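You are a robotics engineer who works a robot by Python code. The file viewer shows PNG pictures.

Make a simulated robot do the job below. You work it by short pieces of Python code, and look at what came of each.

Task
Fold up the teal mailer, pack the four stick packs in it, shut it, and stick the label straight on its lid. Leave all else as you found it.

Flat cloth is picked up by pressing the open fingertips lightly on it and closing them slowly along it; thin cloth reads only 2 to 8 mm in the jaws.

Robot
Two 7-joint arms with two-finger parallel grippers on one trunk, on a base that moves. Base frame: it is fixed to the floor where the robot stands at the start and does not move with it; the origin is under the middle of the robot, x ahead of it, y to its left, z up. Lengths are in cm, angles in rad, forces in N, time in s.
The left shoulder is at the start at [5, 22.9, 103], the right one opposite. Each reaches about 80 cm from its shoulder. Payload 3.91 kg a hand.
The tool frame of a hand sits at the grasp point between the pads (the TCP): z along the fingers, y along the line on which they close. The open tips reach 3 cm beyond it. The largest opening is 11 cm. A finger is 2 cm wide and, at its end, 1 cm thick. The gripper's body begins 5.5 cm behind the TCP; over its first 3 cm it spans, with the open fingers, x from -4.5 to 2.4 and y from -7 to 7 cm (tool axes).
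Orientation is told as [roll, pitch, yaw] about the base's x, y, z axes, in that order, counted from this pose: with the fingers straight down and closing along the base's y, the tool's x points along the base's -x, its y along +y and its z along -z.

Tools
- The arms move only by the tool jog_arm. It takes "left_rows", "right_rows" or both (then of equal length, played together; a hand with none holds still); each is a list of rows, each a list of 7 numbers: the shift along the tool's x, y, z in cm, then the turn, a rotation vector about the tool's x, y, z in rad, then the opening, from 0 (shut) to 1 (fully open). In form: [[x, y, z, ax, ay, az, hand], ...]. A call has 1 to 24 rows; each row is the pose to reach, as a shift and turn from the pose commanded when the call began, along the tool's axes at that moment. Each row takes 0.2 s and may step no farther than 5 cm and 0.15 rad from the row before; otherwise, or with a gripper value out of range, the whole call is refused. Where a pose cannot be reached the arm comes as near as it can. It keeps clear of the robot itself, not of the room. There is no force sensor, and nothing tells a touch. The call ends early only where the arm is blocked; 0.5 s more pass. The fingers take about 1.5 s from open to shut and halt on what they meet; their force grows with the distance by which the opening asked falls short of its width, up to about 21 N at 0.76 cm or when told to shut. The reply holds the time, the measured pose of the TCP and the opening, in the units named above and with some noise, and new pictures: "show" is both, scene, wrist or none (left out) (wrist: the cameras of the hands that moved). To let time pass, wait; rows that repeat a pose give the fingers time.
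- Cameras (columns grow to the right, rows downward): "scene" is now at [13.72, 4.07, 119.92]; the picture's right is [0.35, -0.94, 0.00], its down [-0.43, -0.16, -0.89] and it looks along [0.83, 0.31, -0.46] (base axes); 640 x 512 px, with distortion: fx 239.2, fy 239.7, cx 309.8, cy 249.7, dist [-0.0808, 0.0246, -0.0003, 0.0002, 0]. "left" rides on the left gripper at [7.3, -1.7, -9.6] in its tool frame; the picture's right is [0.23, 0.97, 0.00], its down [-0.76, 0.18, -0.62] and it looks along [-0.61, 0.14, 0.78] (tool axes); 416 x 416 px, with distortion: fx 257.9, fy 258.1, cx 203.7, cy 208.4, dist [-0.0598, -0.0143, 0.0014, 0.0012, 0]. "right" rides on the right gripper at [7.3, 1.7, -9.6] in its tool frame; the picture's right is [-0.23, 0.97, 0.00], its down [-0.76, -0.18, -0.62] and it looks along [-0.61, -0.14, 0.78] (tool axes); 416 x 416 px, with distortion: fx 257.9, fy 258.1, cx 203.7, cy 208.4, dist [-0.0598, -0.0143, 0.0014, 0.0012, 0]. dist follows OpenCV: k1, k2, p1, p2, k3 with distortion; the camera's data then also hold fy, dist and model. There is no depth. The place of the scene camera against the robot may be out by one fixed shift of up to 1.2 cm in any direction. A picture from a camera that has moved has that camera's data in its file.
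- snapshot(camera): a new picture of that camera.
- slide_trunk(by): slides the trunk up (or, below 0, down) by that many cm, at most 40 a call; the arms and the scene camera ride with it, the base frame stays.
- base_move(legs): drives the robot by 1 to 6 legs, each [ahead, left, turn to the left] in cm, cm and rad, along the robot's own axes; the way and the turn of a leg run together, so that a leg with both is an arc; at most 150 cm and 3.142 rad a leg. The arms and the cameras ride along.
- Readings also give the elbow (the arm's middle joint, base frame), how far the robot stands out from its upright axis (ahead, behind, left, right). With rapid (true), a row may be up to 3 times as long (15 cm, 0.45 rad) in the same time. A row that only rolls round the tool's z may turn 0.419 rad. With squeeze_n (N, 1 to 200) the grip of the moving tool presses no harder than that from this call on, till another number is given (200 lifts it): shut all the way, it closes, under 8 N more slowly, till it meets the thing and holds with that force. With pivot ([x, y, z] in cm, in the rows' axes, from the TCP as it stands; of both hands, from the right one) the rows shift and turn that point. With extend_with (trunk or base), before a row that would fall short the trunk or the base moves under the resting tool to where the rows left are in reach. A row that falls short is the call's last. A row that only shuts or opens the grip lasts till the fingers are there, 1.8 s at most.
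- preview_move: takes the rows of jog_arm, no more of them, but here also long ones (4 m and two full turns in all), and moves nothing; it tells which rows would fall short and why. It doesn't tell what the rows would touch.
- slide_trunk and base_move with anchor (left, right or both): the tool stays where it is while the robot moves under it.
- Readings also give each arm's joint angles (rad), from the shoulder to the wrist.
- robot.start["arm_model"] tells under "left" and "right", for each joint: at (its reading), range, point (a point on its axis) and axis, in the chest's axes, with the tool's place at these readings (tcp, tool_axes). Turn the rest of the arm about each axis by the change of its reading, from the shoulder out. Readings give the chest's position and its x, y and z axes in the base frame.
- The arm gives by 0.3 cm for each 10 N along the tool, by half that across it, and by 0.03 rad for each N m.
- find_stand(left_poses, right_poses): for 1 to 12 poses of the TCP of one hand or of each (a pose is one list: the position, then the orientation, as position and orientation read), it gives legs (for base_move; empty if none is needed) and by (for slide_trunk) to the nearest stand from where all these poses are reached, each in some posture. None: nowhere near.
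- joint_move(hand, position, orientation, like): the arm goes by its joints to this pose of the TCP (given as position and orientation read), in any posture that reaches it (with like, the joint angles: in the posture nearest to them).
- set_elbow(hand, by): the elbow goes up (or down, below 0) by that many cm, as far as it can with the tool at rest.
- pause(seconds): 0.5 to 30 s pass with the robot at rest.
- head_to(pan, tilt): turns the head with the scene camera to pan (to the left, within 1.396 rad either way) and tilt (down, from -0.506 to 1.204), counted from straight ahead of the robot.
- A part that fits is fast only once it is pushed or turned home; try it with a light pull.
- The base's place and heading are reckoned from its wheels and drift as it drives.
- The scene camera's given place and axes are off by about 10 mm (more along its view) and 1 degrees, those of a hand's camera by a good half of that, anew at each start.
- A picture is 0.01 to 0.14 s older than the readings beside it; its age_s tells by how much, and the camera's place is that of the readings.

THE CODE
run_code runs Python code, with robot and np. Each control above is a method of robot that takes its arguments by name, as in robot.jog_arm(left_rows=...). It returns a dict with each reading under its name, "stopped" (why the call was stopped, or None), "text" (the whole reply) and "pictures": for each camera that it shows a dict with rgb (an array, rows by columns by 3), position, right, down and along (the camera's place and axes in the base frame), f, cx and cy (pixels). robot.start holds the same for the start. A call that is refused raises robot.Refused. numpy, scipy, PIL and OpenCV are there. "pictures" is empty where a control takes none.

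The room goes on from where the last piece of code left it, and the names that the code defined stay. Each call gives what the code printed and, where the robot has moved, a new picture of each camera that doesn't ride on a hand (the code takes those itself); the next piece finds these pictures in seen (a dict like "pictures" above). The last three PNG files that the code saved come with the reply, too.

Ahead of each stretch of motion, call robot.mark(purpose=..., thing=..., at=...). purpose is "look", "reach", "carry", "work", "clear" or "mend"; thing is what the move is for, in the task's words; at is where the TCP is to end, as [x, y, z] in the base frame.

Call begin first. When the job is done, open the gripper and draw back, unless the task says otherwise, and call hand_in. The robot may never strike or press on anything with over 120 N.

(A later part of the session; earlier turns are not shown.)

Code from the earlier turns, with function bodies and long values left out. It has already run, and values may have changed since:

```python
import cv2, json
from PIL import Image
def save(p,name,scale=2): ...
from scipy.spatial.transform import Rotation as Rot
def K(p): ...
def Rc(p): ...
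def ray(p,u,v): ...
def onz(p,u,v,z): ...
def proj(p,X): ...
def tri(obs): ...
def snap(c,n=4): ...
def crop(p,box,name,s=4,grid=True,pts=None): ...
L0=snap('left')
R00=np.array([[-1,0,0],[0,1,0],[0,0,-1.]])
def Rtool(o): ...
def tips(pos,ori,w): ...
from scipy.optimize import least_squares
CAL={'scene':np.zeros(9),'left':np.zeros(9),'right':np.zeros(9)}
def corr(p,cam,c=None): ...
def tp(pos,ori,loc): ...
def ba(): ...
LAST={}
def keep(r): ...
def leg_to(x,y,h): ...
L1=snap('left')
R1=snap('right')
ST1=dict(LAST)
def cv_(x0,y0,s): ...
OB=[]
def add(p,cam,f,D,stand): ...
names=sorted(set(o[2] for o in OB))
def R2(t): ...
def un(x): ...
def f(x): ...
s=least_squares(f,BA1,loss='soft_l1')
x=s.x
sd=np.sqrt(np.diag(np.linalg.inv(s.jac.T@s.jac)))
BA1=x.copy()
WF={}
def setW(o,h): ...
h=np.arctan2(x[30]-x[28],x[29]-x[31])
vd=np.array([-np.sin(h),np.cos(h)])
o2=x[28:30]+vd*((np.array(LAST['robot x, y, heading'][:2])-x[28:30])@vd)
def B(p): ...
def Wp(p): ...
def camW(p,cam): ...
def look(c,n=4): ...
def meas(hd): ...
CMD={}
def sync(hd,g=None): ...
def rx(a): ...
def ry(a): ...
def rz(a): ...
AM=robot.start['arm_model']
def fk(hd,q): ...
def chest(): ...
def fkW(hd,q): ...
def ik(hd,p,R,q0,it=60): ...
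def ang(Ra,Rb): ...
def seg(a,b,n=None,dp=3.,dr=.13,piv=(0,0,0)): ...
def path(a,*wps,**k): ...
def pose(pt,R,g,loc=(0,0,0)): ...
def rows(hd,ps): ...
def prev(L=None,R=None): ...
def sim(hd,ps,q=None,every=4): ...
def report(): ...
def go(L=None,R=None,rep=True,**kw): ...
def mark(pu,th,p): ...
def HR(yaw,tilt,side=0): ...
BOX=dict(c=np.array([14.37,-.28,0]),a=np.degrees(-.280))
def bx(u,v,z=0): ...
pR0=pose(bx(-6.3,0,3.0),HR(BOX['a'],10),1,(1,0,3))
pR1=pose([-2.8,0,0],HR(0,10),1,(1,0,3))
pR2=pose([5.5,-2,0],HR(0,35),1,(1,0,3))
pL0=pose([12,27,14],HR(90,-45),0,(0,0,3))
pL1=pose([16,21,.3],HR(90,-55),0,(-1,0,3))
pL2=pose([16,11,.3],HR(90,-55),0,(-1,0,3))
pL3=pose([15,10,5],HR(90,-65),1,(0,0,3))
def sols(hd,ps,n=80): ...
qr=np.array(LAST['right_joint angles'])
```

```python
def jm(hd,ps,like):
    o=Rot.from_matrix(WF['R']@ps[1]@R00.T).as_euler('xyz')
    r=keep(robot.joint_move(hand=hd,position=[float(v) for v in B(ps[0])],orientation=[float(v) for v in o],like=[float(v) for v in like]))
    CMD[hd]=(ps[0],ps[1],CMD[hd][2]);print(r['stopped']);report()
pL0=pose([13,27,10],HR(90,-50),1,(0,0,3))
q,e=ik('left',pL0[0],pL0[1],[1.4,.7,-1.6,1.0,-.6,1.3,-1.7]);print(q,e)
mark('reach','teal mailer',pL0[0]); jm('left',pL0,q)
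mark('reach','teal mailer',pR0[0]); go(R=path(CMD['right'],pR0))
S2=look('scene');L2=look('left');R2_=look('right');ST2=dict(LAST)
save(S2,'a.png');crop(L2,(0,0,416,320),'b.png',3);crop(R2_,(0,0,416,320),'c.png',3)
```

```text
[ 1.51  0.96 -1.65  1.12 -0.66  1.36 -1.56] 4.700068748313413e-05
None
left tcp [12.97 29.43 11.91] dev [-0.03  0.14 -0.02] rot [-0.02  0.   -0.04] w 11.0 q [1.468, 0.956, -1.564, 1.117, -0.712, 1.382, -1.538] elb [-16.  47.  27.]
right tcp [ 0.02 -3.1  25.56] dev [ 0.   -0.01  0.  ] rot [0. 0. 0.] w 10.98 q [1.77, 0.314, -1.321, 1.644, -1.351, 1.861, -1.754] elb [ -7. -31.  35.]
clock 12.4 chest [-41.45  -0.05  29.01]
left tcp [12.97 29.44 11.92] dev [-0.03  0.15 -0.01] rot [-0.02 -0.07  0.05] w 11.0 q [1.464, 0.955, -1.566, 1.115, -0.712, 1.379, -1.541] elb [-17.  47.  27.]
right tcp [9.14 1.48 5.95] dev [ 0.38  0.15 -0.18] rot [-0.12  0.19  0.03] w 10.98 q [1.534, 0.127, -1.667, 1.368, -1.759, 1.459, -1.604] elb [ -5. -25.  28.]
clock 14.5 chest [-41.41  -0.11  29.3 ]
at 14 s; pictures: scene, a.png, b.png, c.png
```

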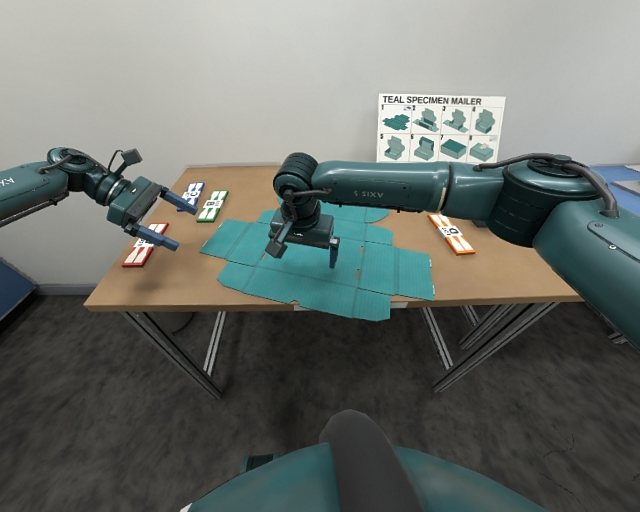

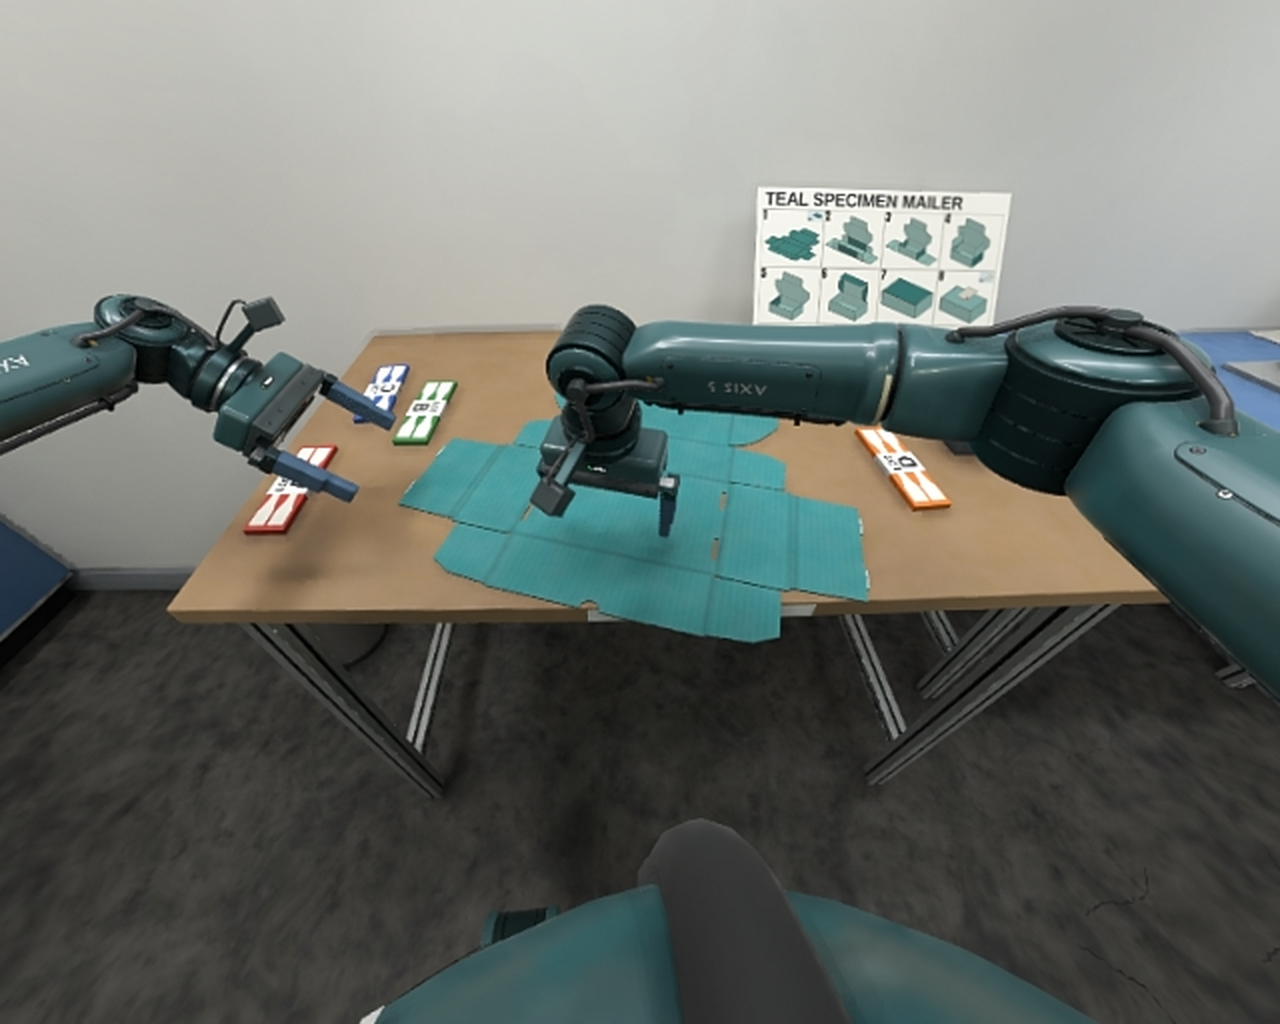

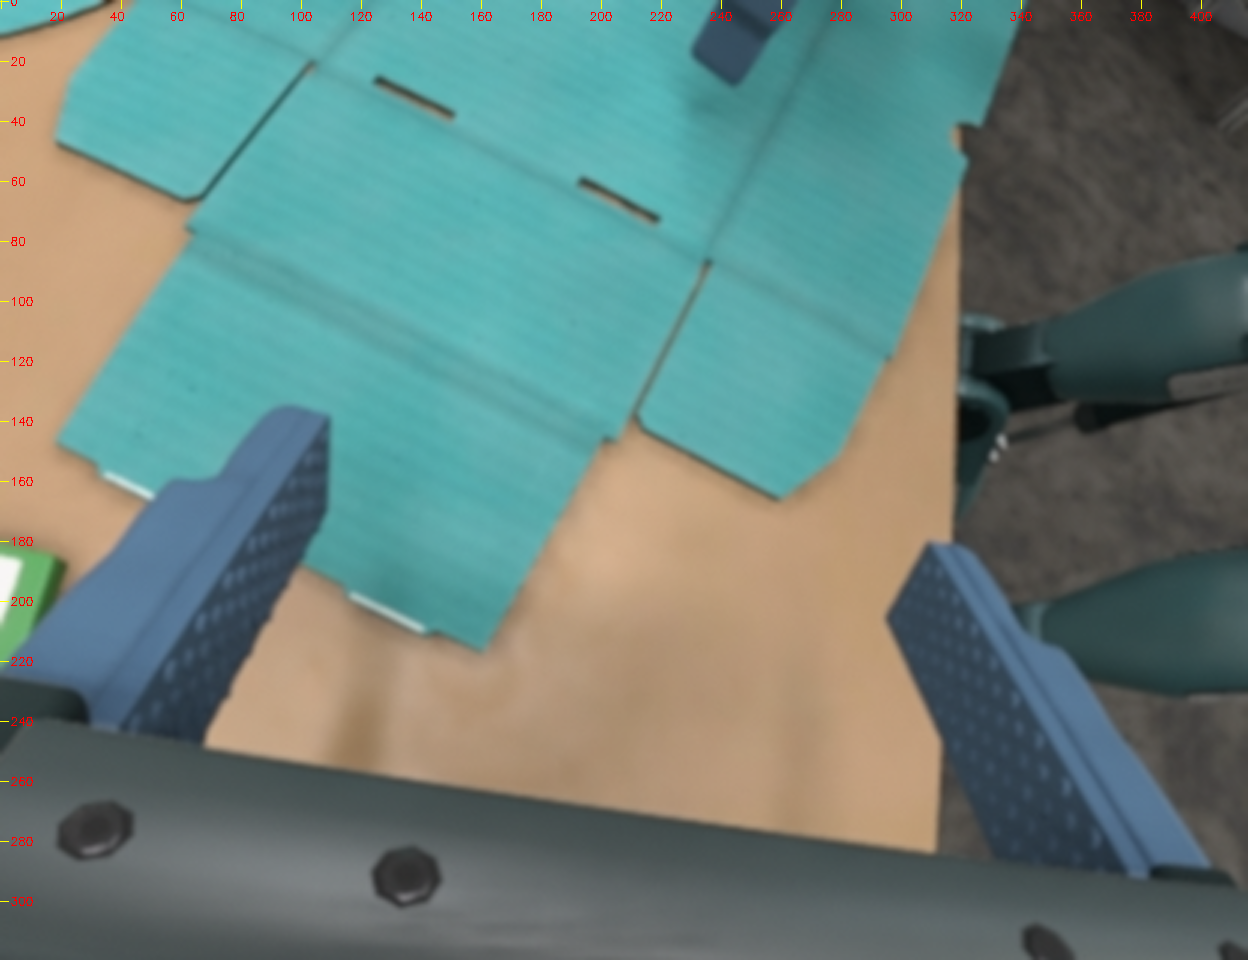

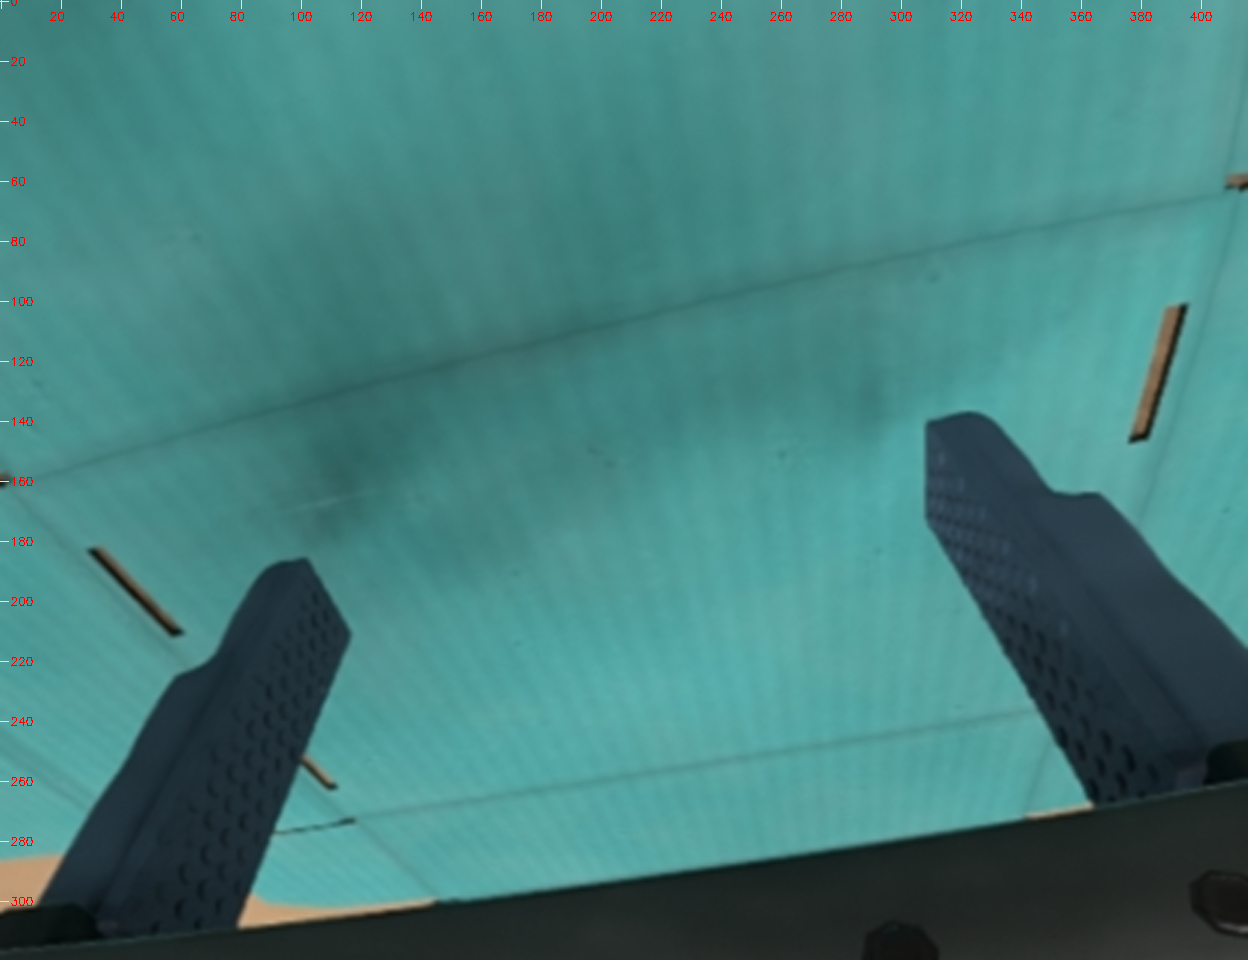

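```python
g=cv_(0,0,3)
add(L2['raw'],'left',g,dict(cf=((708,262),None),cb=((313,63),None),sf=((619,200),None),sb=((415,97),None),wf=((485,652),None),wb=((56,442),None),fw=((893,358),None),eA=((780,500),None),eB=((838,457),None),stp=((616,442),None),bA=((56,143),None)),1)
add(R2_['raw'],'right',g,dict(cf=((1227,193),(5,487)),cb=(None,(356,820)),sf=((1158,372),(136,591))),1)
s=least_squares(f,BA1,loss='soft_l1'); x=s.x; sd=np.sqrt(np.diag(np.linalg.inv(s.jac.T@s.jac)))
print('z',x[21],sd[21],'pose',np.round(x[22:25],3).tolist(),'cost',s.cost,np.abs(s.fun).max()); print(s.fun[-65:])
CAL.update(un(x)); BA1=x.copy(); BM={n:x[32+2*j:34+2*j] for j,n in enumerate(names)}
with np.printoptions(precision=4): print(CAL)
print(BM); print('box',Wp([*x[22:24],x[21]]),np.degrees(x[24]-WF['h']),'table',Wp([*x[28:30],0]),Wp([*x[30:32],0]))
L2=dict(camW(L2['raw'],'left'),raw=L2['raw'])
print([onz(L2,*g(*t),0) for t in((962,200),(950,600),(938,840))])
# tool pose from camera data
REL={}
for hd,p,sx in(('left',L1,ST1),('right',R1,ST1)):
    Rt=Rtool(sx[hd+'_orientation']);REL[hd]=(Rt.T@(p['position']-sx[hd+'_position']),Rt.T@Rc(p).T);print(REL[hd])
def now(hd):
    p=snap(hd,3);R=Rc(p).T@REL[hd][1].T;return Wp(p['position']-R@REL[hd][0]),WF['R'].T@R
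for hd in('left','right'): print(now(hd)[0],meas(hd)[0],CMD[hd][0])
```

```text
z 86.16473874694857 0.0794743026109388 pose [72.921, 19.202, -0.539] cost 60.759481482515945 6.660527704400797
[ 0.69 -0.16 -0.51 -0.99  0.   -0.47  1.05  1.46 -0.16  0.23 -0.19  0.12  0.16  0.19  0.66  0.37  0.12 -0.07  0.59  0.46  0.4  -0.04 -0.   -0.72
  2.36 -2.08  3.59 -3.42 -0.72 -1.3   0.05  0.85  1.16 -0.47 -0.16 -0.17 -0.1  -0.07 -0.    0.    0.    0.14  0.94  0.6  -2.55  0.18  0.72  1.77
 -1.14 -1.26  0.86 -0.32 -1.29 -1.29 -0.39  0.16  0.16 -0.74 -0.53  0.82 -1.6   1.24  1.74  1.21 -1.66]
{'scene': array([-1.5309,  0.1064,  0.6488,  0.0212, -0.0137, -0.0151,  0.4322, -0.1615, -0.6444]), 'left': array([-0.4498, -0.136 ,  0.0801,  0.0013, -0.0059, -0.0042,  0.    ,  0.    ,  0.    ]), 'right': array([ 0.2885, -0.5606,  0.6203,  0.0139,  0.0097, -0.0133,  0.    ,  0.    ,  0.    ])}
{'bA': array([13.42, 19.03]), 'be': array([ 7.96, 18.83]), 'cb': array([ 7.79, 11.92]), 'cf': array([-7.79, 11.95]), 'df': array([27.16, 17.83]), 'dw': array([21.78, 17.72]), 'eA': array([-13.58,  18.99]), 'eB': array([-14.9 ,  16.53]), 'fw': array([-15.41,  11.81]), 'lf': array([30.05, 10.86]), 'lh': array([15.45, 11.08]), 'sb': array([ 4.01, 11.43]), 'sf': array([-4.16, 11.49]), 'stp': array([-7.87, 19.86]), 'tk': array([36.88, 10.4 ]), 'wb': array([ 7.  , 27.95]), 'wf': array([-7.17, 27.9 ])}
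box [14.47 -0.46  0.36] -16.477071694536185 table [  0.28  49.3  -85.8 ] [ -0.32 -64.89 -85.8 ]
[array([0.19, 6.85, 0.  ]), array([ 0.17, 23.73, -0.  ]), array([ 0.1 , 31.86,  0.  ])]
(array([ 7.17, -1.48, -9.43]), array([[ 0.23, -0.76, -0.61],
       [ 0.97,  0.18,  0.14],
       [ 0.  , -0.62,  0.78]]))
(array([ 7.28,  1.61, -9.47]), array([[-0.23, -0.76, -0.61],
       [ 0.97, -0.18, -0.14],
       [-0.  , -0.62,  0.78]]))
[13.35 29.32 12.01] [12.97 29.44 11.92] [13.   29.3  11.93]
[9.08 1.5  6.15] [9.14 1.48 5.95] [8.76 1.33 6.13]
at 14 s; pictures: none, as the robot has not moved
```

```python
def shiftW(d):
    d=np.array(d,float);WF['o']=B(d)
    for hd in CMD: CMD[hd]=(CMD[hd][0]-d,CMD[hd][1],CMD[hd][2])
shiftW([0.1,0,0.15])
BOX=dict(c=Wp([*x[22:24],WF['o'][2]]),a=np.degrees(x[24]-WF['h']));print(BOX)
REL['left']=(np.array([7.3,-1.7,-9.6]),REL['left'][1]);REL['right']=(np.array([7.3,1.7,-9.6]),REL['right'][1])
def devs(hd):
    a_=meas(hd)[0]-CMD[hd][0];b_=now(hd)[0]-CMD[hd][0];c_=fkW(hd,LAST[hd+'_joint angles'])[0]-CMD[hd][0];print(hd,'dev read',a_,'cam',b_,'fk',c_)
devs('left');devs('right')
mark('reach','teal mailer',bx(-6.3,0,3))
p=pose(bx(-6.5,0,0.8),HR(BOX['a'],10),1,(1,0,3));go(R=seg(CMD['right'],p,2),rep=False);devs('right')
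p=pose(bx(-6.5,0,-0.1),HR(BOX['a'],10),1,(1,0,3));go(R=seg(CMD['right'],p,2));devs('right')
```

```text
{'c': array([14.37, -0.46,  0.  ]), 'a': np.float64(-16.477071694536185)}
left dev read [-0.03  0.15 -0.01] cam [ 0.13 -0.02 -0.13] fk [0.02 0.01 0.01]
right dev read [ 0.38  0.15 -0.18] cam [ 0.33  0.07 -0.1 ] fk [ 0.42  0.13 -0.09]
right dev read [ 0.26 -0.   -0.15] cam [ 0.29 -0.03 -0.18] fk [ 0.33  0.02 -0.12]
left tcp [12.78 29.42 11.9 ] dev [-0.12  0.12  0.12] rot [-0.02 -0.07  0.05] w 11.0 q [1.464, 0.955, -1.566, 1.115, -0.712, 1.379, -1.543] elb [-17.  47.  27.]
right tcp [8.8  1.43 3.52] dev [0.22 0.18 0.49] rot [ 0.05 -0.22 -0.11] w 10.98 q [1.496, 0.131, -1.695, 1.37, -1.796, 1.421, -1.585] elb [ -6. -25.  27.]
clock 15.9 chest [-41.75  -0.17  29.15]
right dev read [0.22 0.18 0.49] cam [ 0.12 -0.18  0.41] fk [ 0.12 -0.11  0.44]
at 16 s; pictures: scene
```

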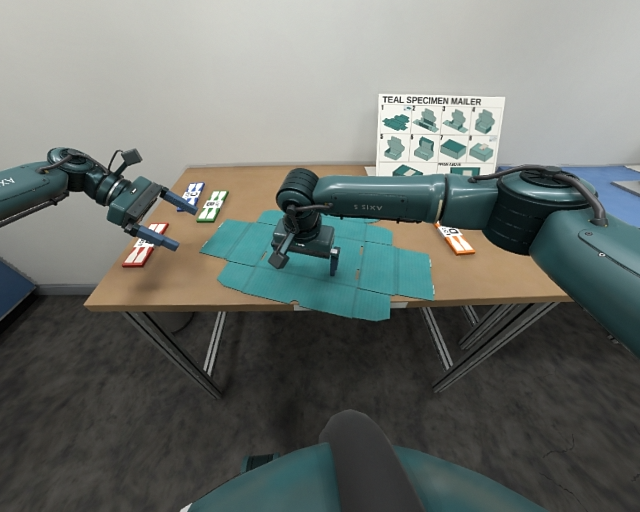

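```python
CMD['right']=(CMD['right'][0]+[.3,.03,-.14],CMD['right'][1],1.)
shiftW([0,0,0.15])
p0=pose(bx(-6.25,0,-0.12),HR(BOX['a'],10),1,(1,0,3))
p1=pose([-2.6,0,-0.12],HR(0,10),1,(1,0,3))
mark('carry','teal mailer',p1[0])
go(R=[p0]+seg(p0,p1,12,piv=(1,0,3)));devs('right')
S3=look('scene');L3=look('left');R3=look('right')
crop(S3,(130,130,510,380),'a.png',4);crop(L3,(0,0,416,320),'b.png',3);crop(R3,(0,0,416,320),'c.png',3)
```

```text
left tcp [12.87 29.34 11.48] dev [-0.03  0.04 -0.15] rot [-0.02  0.   -0.04] w 11.0 q [1.464, 0.955, -1.566, 1.115, -0.712, 1.379, -1.541] elb [-17.  47.  27.]
right tcp [-2.38 -0.09  3.22] dev [-0.24 -0.09  0.21] rot [-0.17 -0.26 -0.14] w 10.97 q [1.511, 0.276, -1.738, 1.883, -1.864, 1.426, -1.499] elb [ -6. -30.  27.]
clock 19.0 chest [-41.44  -0.12  28.9 ]
right dev read [-0.24 -0.09  0.21] cam [-0.36 -0.12  0.19] fk [-0.1  -0.11  0.16]
at 19 s; pictures: scene, a.png, b.png, c.png
```

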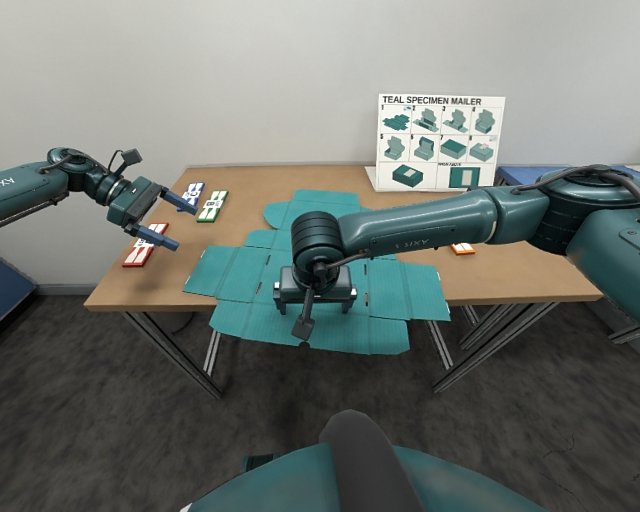

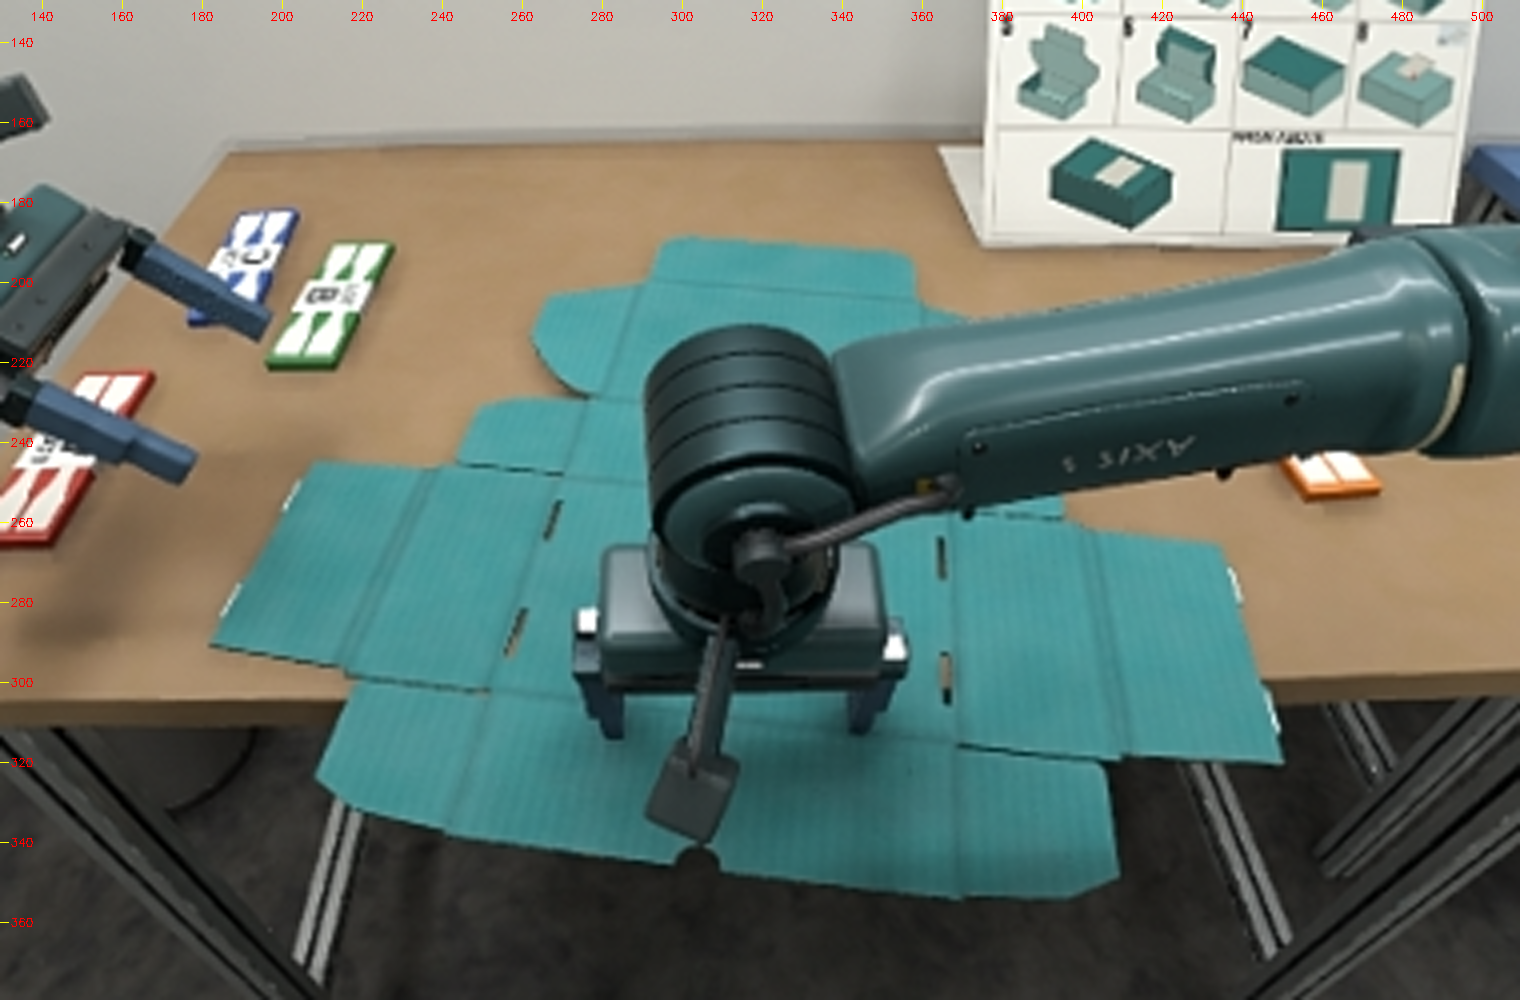

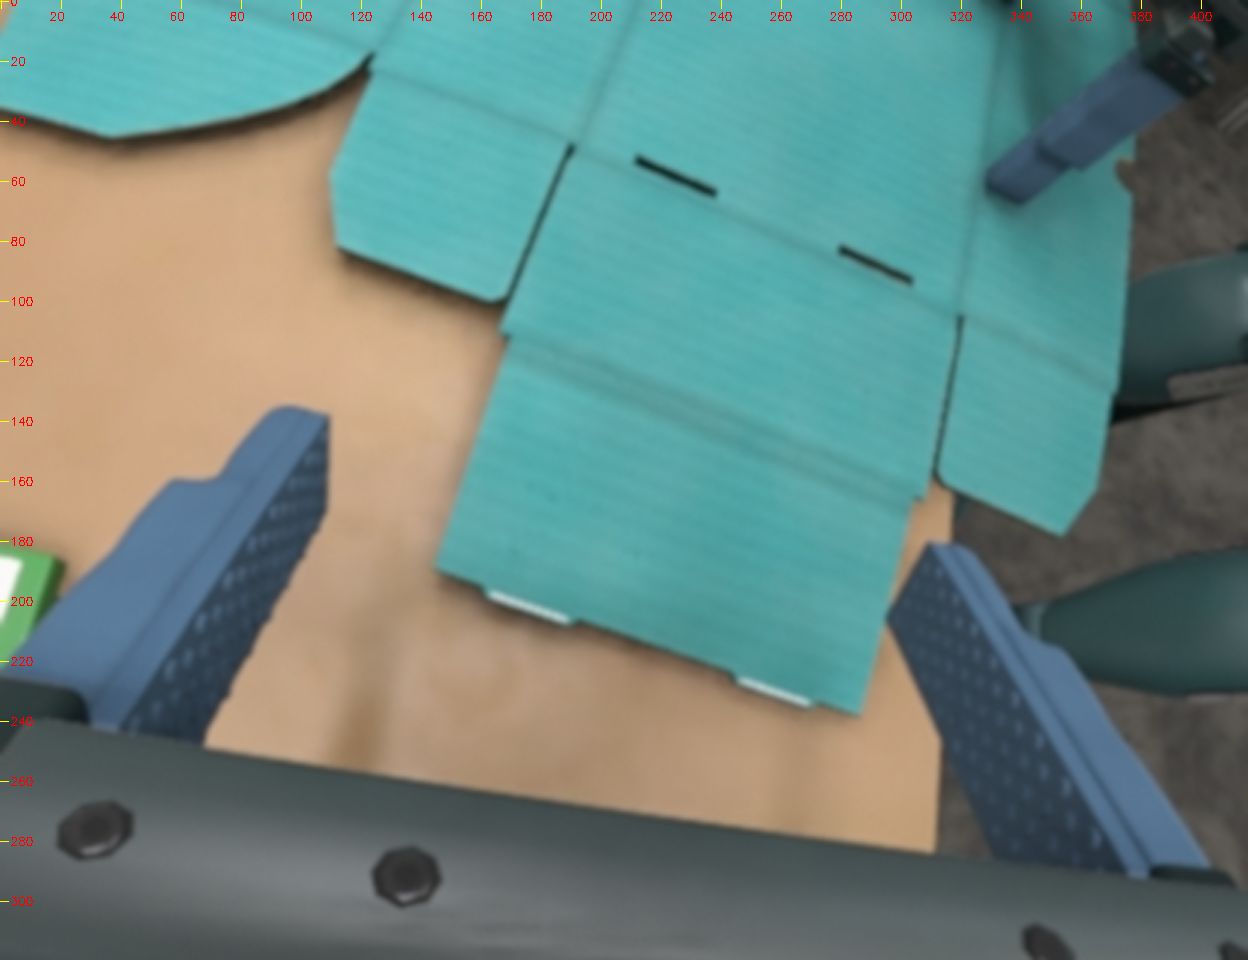

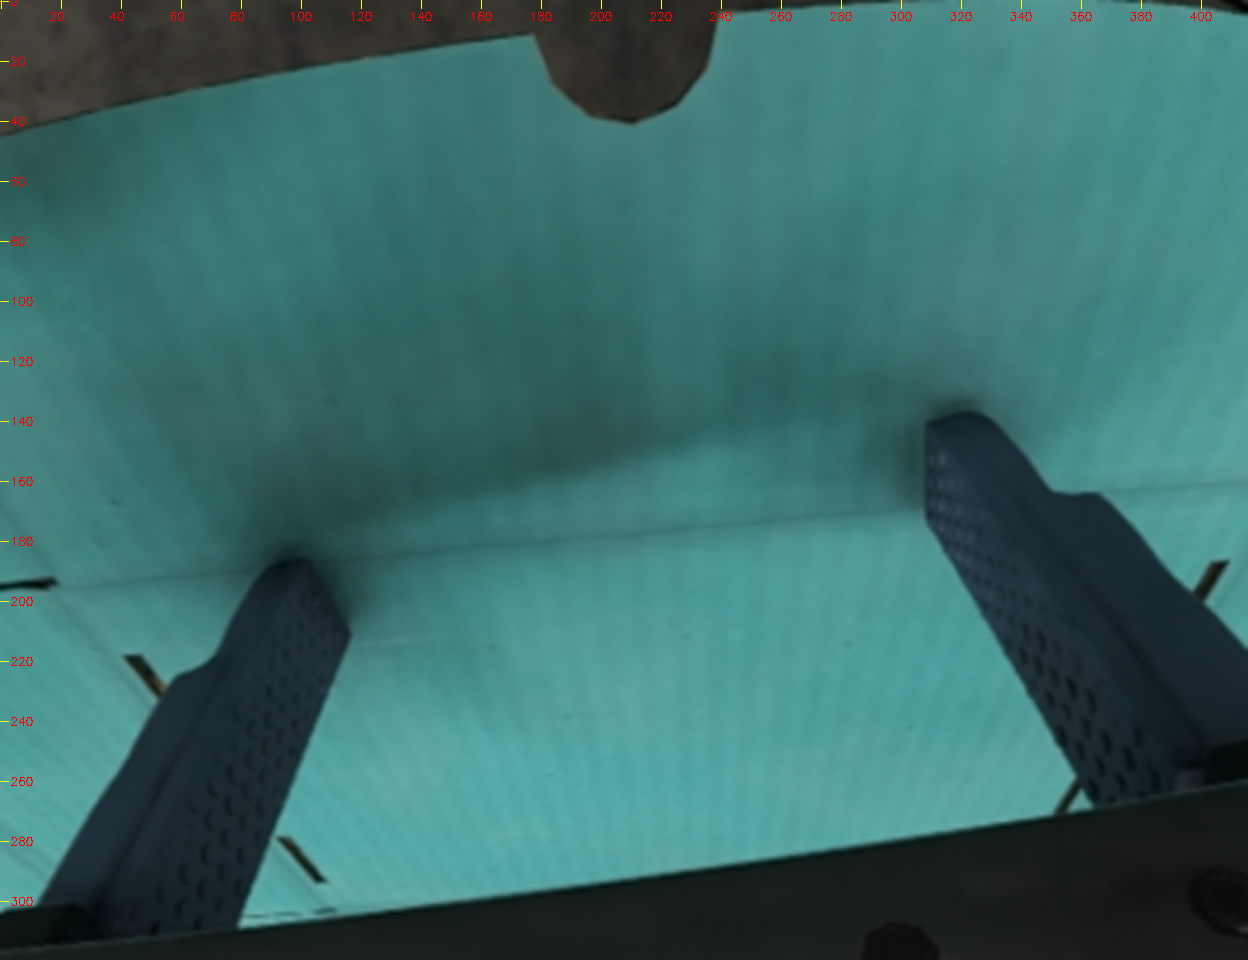

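```python
hw,hl=7.8,11.95
def T_(R=np.eye(3),t=(0,0,0)):
    M=np.eye(4);M[:3,:3]=R;M[:3,3]=t;return M
def hinge(p,ax,a):
    R=Rot.from_rotvec(np.radians(a)*np.array(ax,float)).as_matrix();p=np.array(p,float);return T_(R,p-R@p)
ANG=['front','back','lid','tuck']+[n+s for n in('fe','be','root','t1','t2','dust') for s in'LR']
DEF=dict(x=0,y=0,z=0.2,yaw=0,pitch=0,roll=0,**{k:0 for k in ANG})
def frames(P):
    F={'base':T_(rz(P['yaw'])@ry(-P['pitch'])@rx(P['roll']),[P['x'],P['y'],P['z']])}
    F['front']=F['base']@hinge([-hw,0,0],[0,1,0],P['front'])
    F['back']=F['base']@hinge([hw,0,0],[0,-1,0],P['back'])
    F['lid']=F['back']@hinge([15.45,0,0],[0,-1,0],P['lid'])
    F['tuck']=F['lid']@hinge([30.2,0,0],[0,-1,0],P['tuck'])
    for s,S in((1,'L'),(-1,'R')):
        F['fe'+S]=F['front']@hinge([0,s*11.8,0],[s,0,0],P['fe'+S])
        F['be'+S]=F['back']@hinge([0,s*11.8,0],[s,0,0],P['be'+S])
        F['root'+S]=F['base']@hinge([0,s*12.0,0],[s,0,0],P['root'+S])
        F['t1'+S]=F['root'+S]@hinge([0,s*19.55,0],[s,0,0],P['t1'+S])
        F['t2'+S]=F['t1'+S]@hinge([0,s*20.25,0],[s,0,0],P['t2'+S])
        F['dust'+S]=F['lid']@hinge([0,s*10.95,0],[s,0,0],P['dust'+S])
    return F
POLY={'base':[(-hw,-hl),(-hw,hl),(hw,hl),(hw,-hl)],'front':[(-hw,-11.8),(-15.41,-11.8),(-15.41,11.8),(-hw,11.8)],'back':[(hw,-11.8),(15.45,-11.8),(15.45,11.8),(hw,11.8)],
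 'lid':[(15.45,-10.95),(30.2,-10.95),(30.2,10.95),(15.45,10.95)],'tuck':[(30.2,-10.7),(35.9,-10.7),(37,-9.7),(37,9.7),(35.9,10.7),(30.2,10.7)]}
PT={}
for s,S in((1,'L'),(-1,'R')):
    m=lambda L:[(u,s*v) for u,v in L]
    POLY['fe'+S]=m([(-7.95,11.8),(-7.95,18.6),(-8.4,19),(-13.58,19),(-14.9,16.53),(-15.2,11.8)])
    POLY['be'+S]=m([(7.95,11.8),(7.95,18.6),(8.4,19),(13.55,19),(14.9,16.53),(15.2,11.8)])
    POLY['root'+S]=m([(-7.85,12),(-7.85,19.86),(7.85,19.86),(7.85,12)])
    POLY['t2'+S]=m([(-7.35,20.25),(-7.1,27.93),(7.1,27.93),(7.35,20.25)])
    POLY['dust'+S]=m([(15.6,10.95),(16.2,13),(17.6,15),(19.5,16.7),(21.78,17.75),(27.16,17.8),(29.7,10.95)])
    for n,(b_,u,v) in dict(cf=('base',-hw,hl),cb=('base',hw,hl),sf=('base',-4.1,11.46),sb=('base',4.05,11.46),wf=('t2',-7.1,27.93),wb=('t2',7.1,27.93),fw=('front',-15.41,11.8),eA=('fe',-13.58,19),eB=('fe',-14.9,16.53),fe0=('fe',-8.1,18.9),
        stp=('root',-7.85,19.86),stb=('root',7.85,19.86),lh=('back',15.45,11.08),bw=('back',15.45,11.8),lf=('lid',30.1,10.86),dw=('dust',21.78,17.75),df=('dust',27.16,17.8),be=('be',8.1,18.9),bA=('be',13.55,19),bB=('be',14.9,16.53),tk=('tuck',36.8,10.4),
        tabf=('t2',-4.1,28.1),tabb=('t2',4.05,28.1)).items():
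        PT[n+S]=(b_ if b_ in('base','front','back','lid','tuck') else b_+S,u,s*v)
PT['notch']=('front',-14.3,0)
def mp(P,n,F=None):
    F=F or frames(P);b_,u,v=PT[n];return (F[b_]@[u,v,0,1])[:3]
def fit(P0,free,obs,pri=None,show=True):
    def mk(x): P=dict(P0);P.update(zip(free,x));return P
    def f_(x):
        P=mk(x);F=frames(P);r=[]
        for pic,cv,D in obs:
            for n,xy in D.items(): r+=list((proj(pic,mp(P,n,F))[0]-cv(*xy))/(1. if pic['f']<250 else 2.))
        for k in free: r.append((P[k]-P0[k])/((pri or {}).get(k,60)))
        return np.array(r)
    s=least_squares(f_,[P0[k] for k in free],loss='soft_l1');sd=np.sqrt(np.diag(np.linalg.inv(s.jac.T@s.jac)))
    if show: print({k:'%.2f±%.2f'%(v,e) for k,v,e in zip(free,s.x,sd)});print('res',s.fun[:-len(free)].round(1))
    return mk(s.x)
def over(pic,P,box,name,s=4,extra=()):
    crop(pic,box,name,s);im=np.array(Image.open(name));F=frames(P)
    def pl(X,col):
        X=np.concatenate([np.linspace(X[i],X[(i+1)%len(X)],12) for i in range(len(X))])
        c=(X-pic['position'])@Rc(pic).T;ok=(c[:,2]>1)&(np.hypot(c[:,0],c[:,1])/np.abs(c[:,2])<(1.9 if pic['f']<250 else 1.25))
        uv=((proj(pic,X)-box[:2]+.5)*s)
        for i in range(len(X)-1):
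            if ok[i] and ok[i+1]: cv2.line(im,tuple(uv[i].astype(int)),tuple(uv[i+1].astype(int)),col,1,cv2.LINE_AA)
    for k,pg in POLY.items(): pl(np.array([(F[k]@[u,v,0,1])[:3] for u,v in pg]),(255,0,255))
    for X in extra: pl(np.array(X,float),(255,255,0))
    Image.fromarray(im).save(name)
sc=cv_(130,130,4)
P=fit(dict(DEF,x=5,yaw=-7),['x','y','z','yaw','pitch','roll','back','front'],[(S3,sc,dict(wfL=(210,645),wbL=(314,461),wfR=(1284,764),wbR=(1221,544),cfL=(489,692),cfR=(957,744),cbL=(563,477),eAL=(314,776),eAR=(1120,876),fwL=(443,831),fwR=(961,899),lfL=(647,282),lfR=(918,302),dwL=(533,338),sfL=(516,631),sfR=(947,677),sbL=(554,520),sbR=(942,558))),
 (L3,g,dict(cfL=(962,315),cbL=(573,145),sbL=(676,175),sfL=(876,264),wfL=(861,715),wbL=(436,569),eAL=(1062,537),bAL=(338,247),dwL=(110,136),stpL=(926,499),stbL=(499,332))),
 (R3,g,dict(cfR=(58,586),notch=(627,122)))])
over(S3,P,(130,130,510,380),'a.png');over(L3,P,(0,0,416,320),'b.png',3)
```

```text
{'x': '6.10±0.06', 'y': '-0.35±0.05', 'z': '0.22±0.09', 'yaw': '-8.72±0.16', 'pitch': '1.97±0.64', 'roll': '0.31±0.26', 'back': '-1.88±1.13', 'front': '-0.84±2.10'}
res [-0.  -0.1  0.5 -0.2 -0.4 -0.1 -0.5  0.2 -0.1 -0.1  0.7  0.2 -0.6 -0.5  0.4  0.4 -0.  -0.   0.7  0.8  0.2  0.1 -0.8 -0.1  0.9  0.1 -0.6 -0.3  0.2
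  0.6  0.1  0.7 -0.1  0.2  0.2  0.1  0.   0.3  0.2  0.1  0.2  0.3  0.5  0.5 -0.1  0.2 -0.6 -0.4  0.2  0.1 -0.1 -0.1  1.1  0.3  0.2  0.4 -0.2 -0.5
 -0.4  0.3  0.9  1.8]
at 19 s; pictures: a.png, b.png
```

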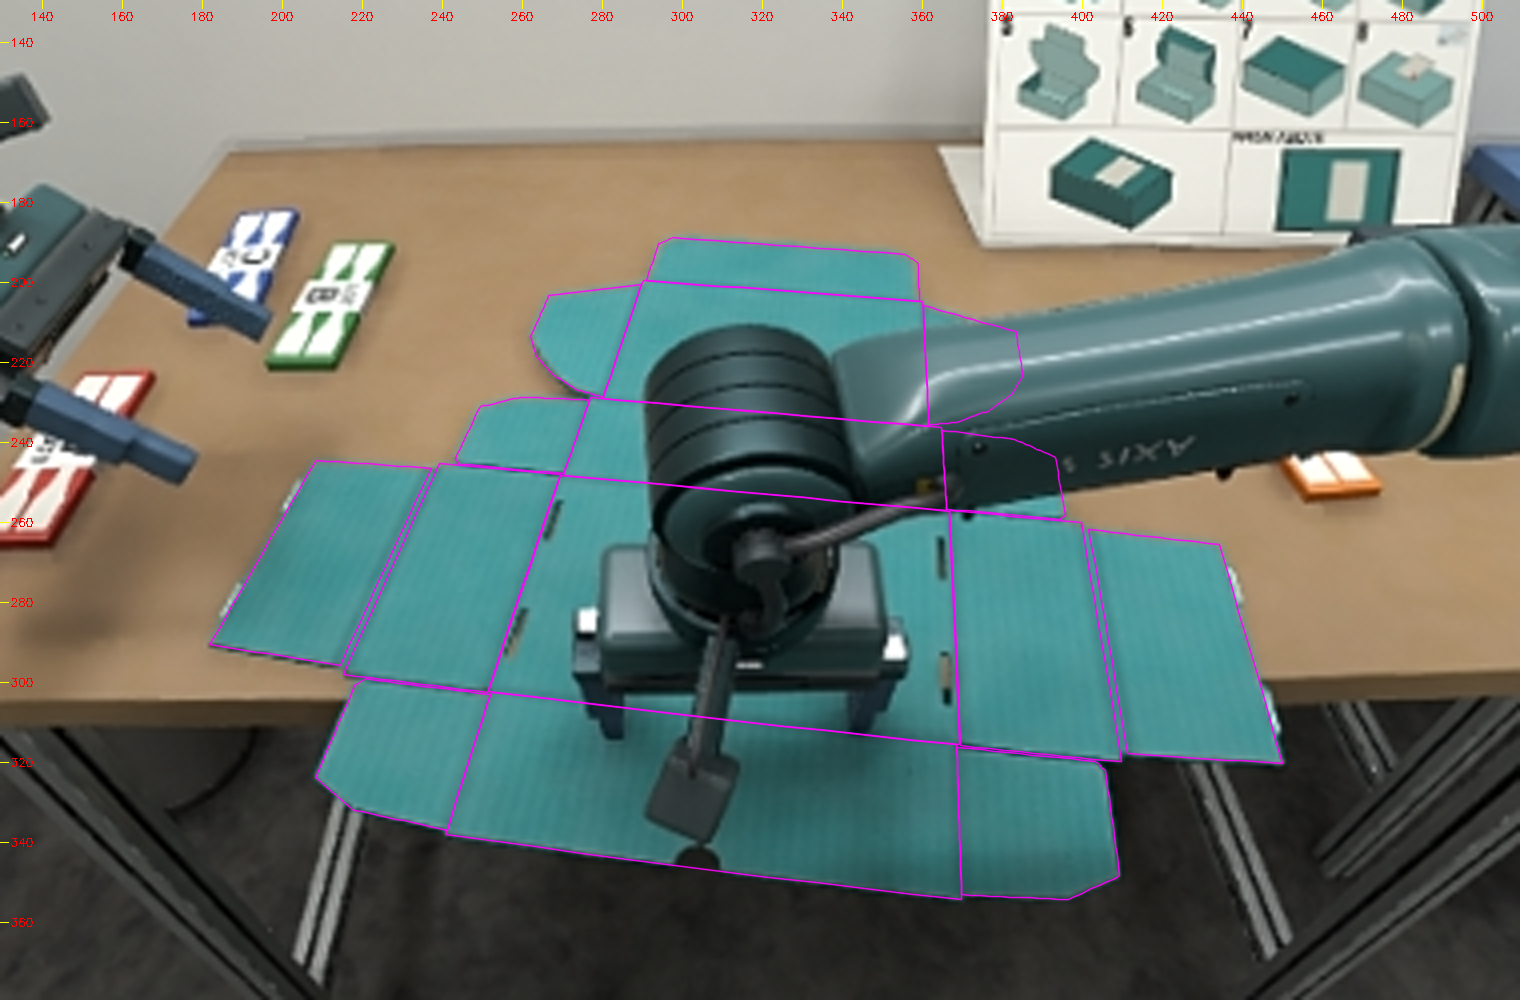

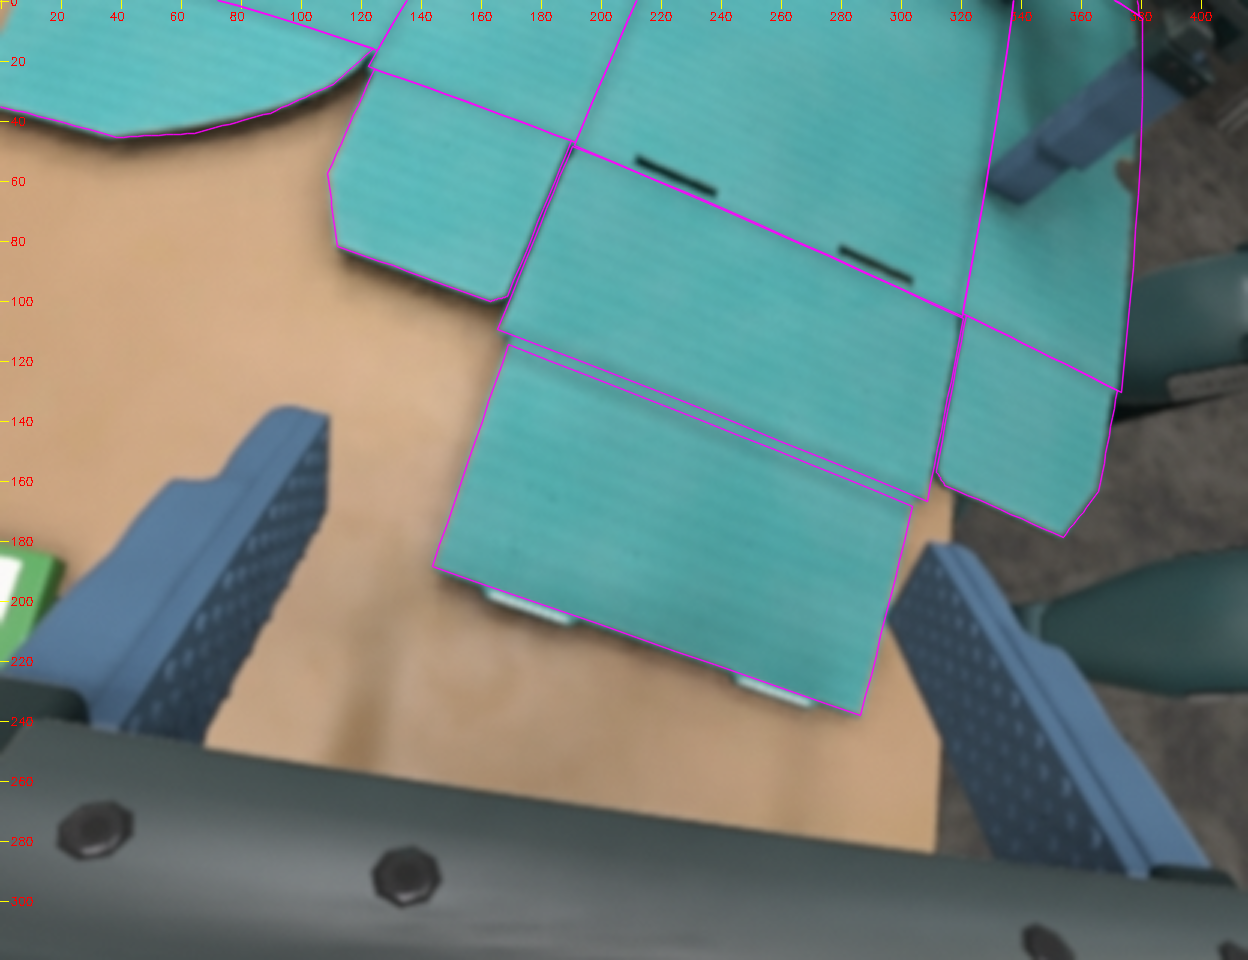

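```python
def bp(P,u,v,z=0): return np.array([P['x'],P['y'],0])+rz(P['yaw'])@np.array([u,v,z],float)
pR=pose([-2.6,0,-0.62],HR(0,18),1,(1,0,3))
RL=HR(88,-45)
a1=pose(bp(P,12,22,5),RL,0,(-1,0,3));a2=pose(bp(P,12,21.3,.35),RL,0,(-1,0,3));a3=pose(bp(P,12,10,.35),RL,0,(-1,0,3))
Lp=seg(CMD['left'],a1,6)+seg(a1,a2,3)
sim('left',Lp+seg(a2,a3));prev(L=Lp+seg(a2,a3))
mark('reach','teal mailer back wall',a2[0])
go(L=Lp,R=seg(CMD['right'],pR,6,piv=(1,0,3)));devs('right');devs('left')
S3=look('scene');L3=look('left');R3=look('right')
P1=dict(P,pitch=10,z=1.25,back=-10)
over(S3,P1,(130,130,510,380),'a.png');over(L3,P1,(0,0,416,320),'b.png',3);crop(R3,(0,0,416,320),'c.png',3)
```

```text
0 err 0.000 [ 1.46  0.89 -1.57  1.06 -0.72  1.37 -1.54] elb [-15.  46.  27.] wr [14. 42. 23.]
4 err 0.000 [ 1.45  0.58 -1.59  0.71 -0.76  1.4  -1.59] elb [-9. 38. 26.] wr [20. 36. 22.]
8 err 0.000 [ 1.37  0.41 -1.6   0.46 -0.76  1.41 -1.71] elb [-8. 33. 23.] wr [22. 34. 17.]
12 err 0.000 [ 1.38  0.4  -1.63  0.81 -0.8   1.14 -1.45] elb [-7. 33. 23.] wr [20. 23. 17.]
every row is in reach
left tcp [21.14 20.25  3.45] dev [-0.1  -0.05  0.27] rot [-0.15  0.05 -0.26] w 0.0 q [1.363, 0.394, -1.566, 0.424, -0.784, 1.429, -1.719] elb [-8. 33. 23.]
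right tcp [-2.9  -0.13  2.66] dev [-0.32 -0.13  0.12] rot [-0.16  0.3   0.24] w 10.97 q [1.517, 0.264, -1.789, 1.967, -2.021, 1.433, -1.377] elb [ -6. -29.  27.]
clock 21.4 chest [-41.46  -0.12  28.9 ]
right dev read [-0.32 -0.13  0.12] cam [-0.45 -0.12  0.22] fk [-0.16 -0.07  0.18]
left dev read [-0.1  -0.05  0.27] cam [0.02 0.1  0.09] fk [ 0.12 -0.13  0.12]
at 21 s; pictures: scene, a.png, b.png, c.png
```

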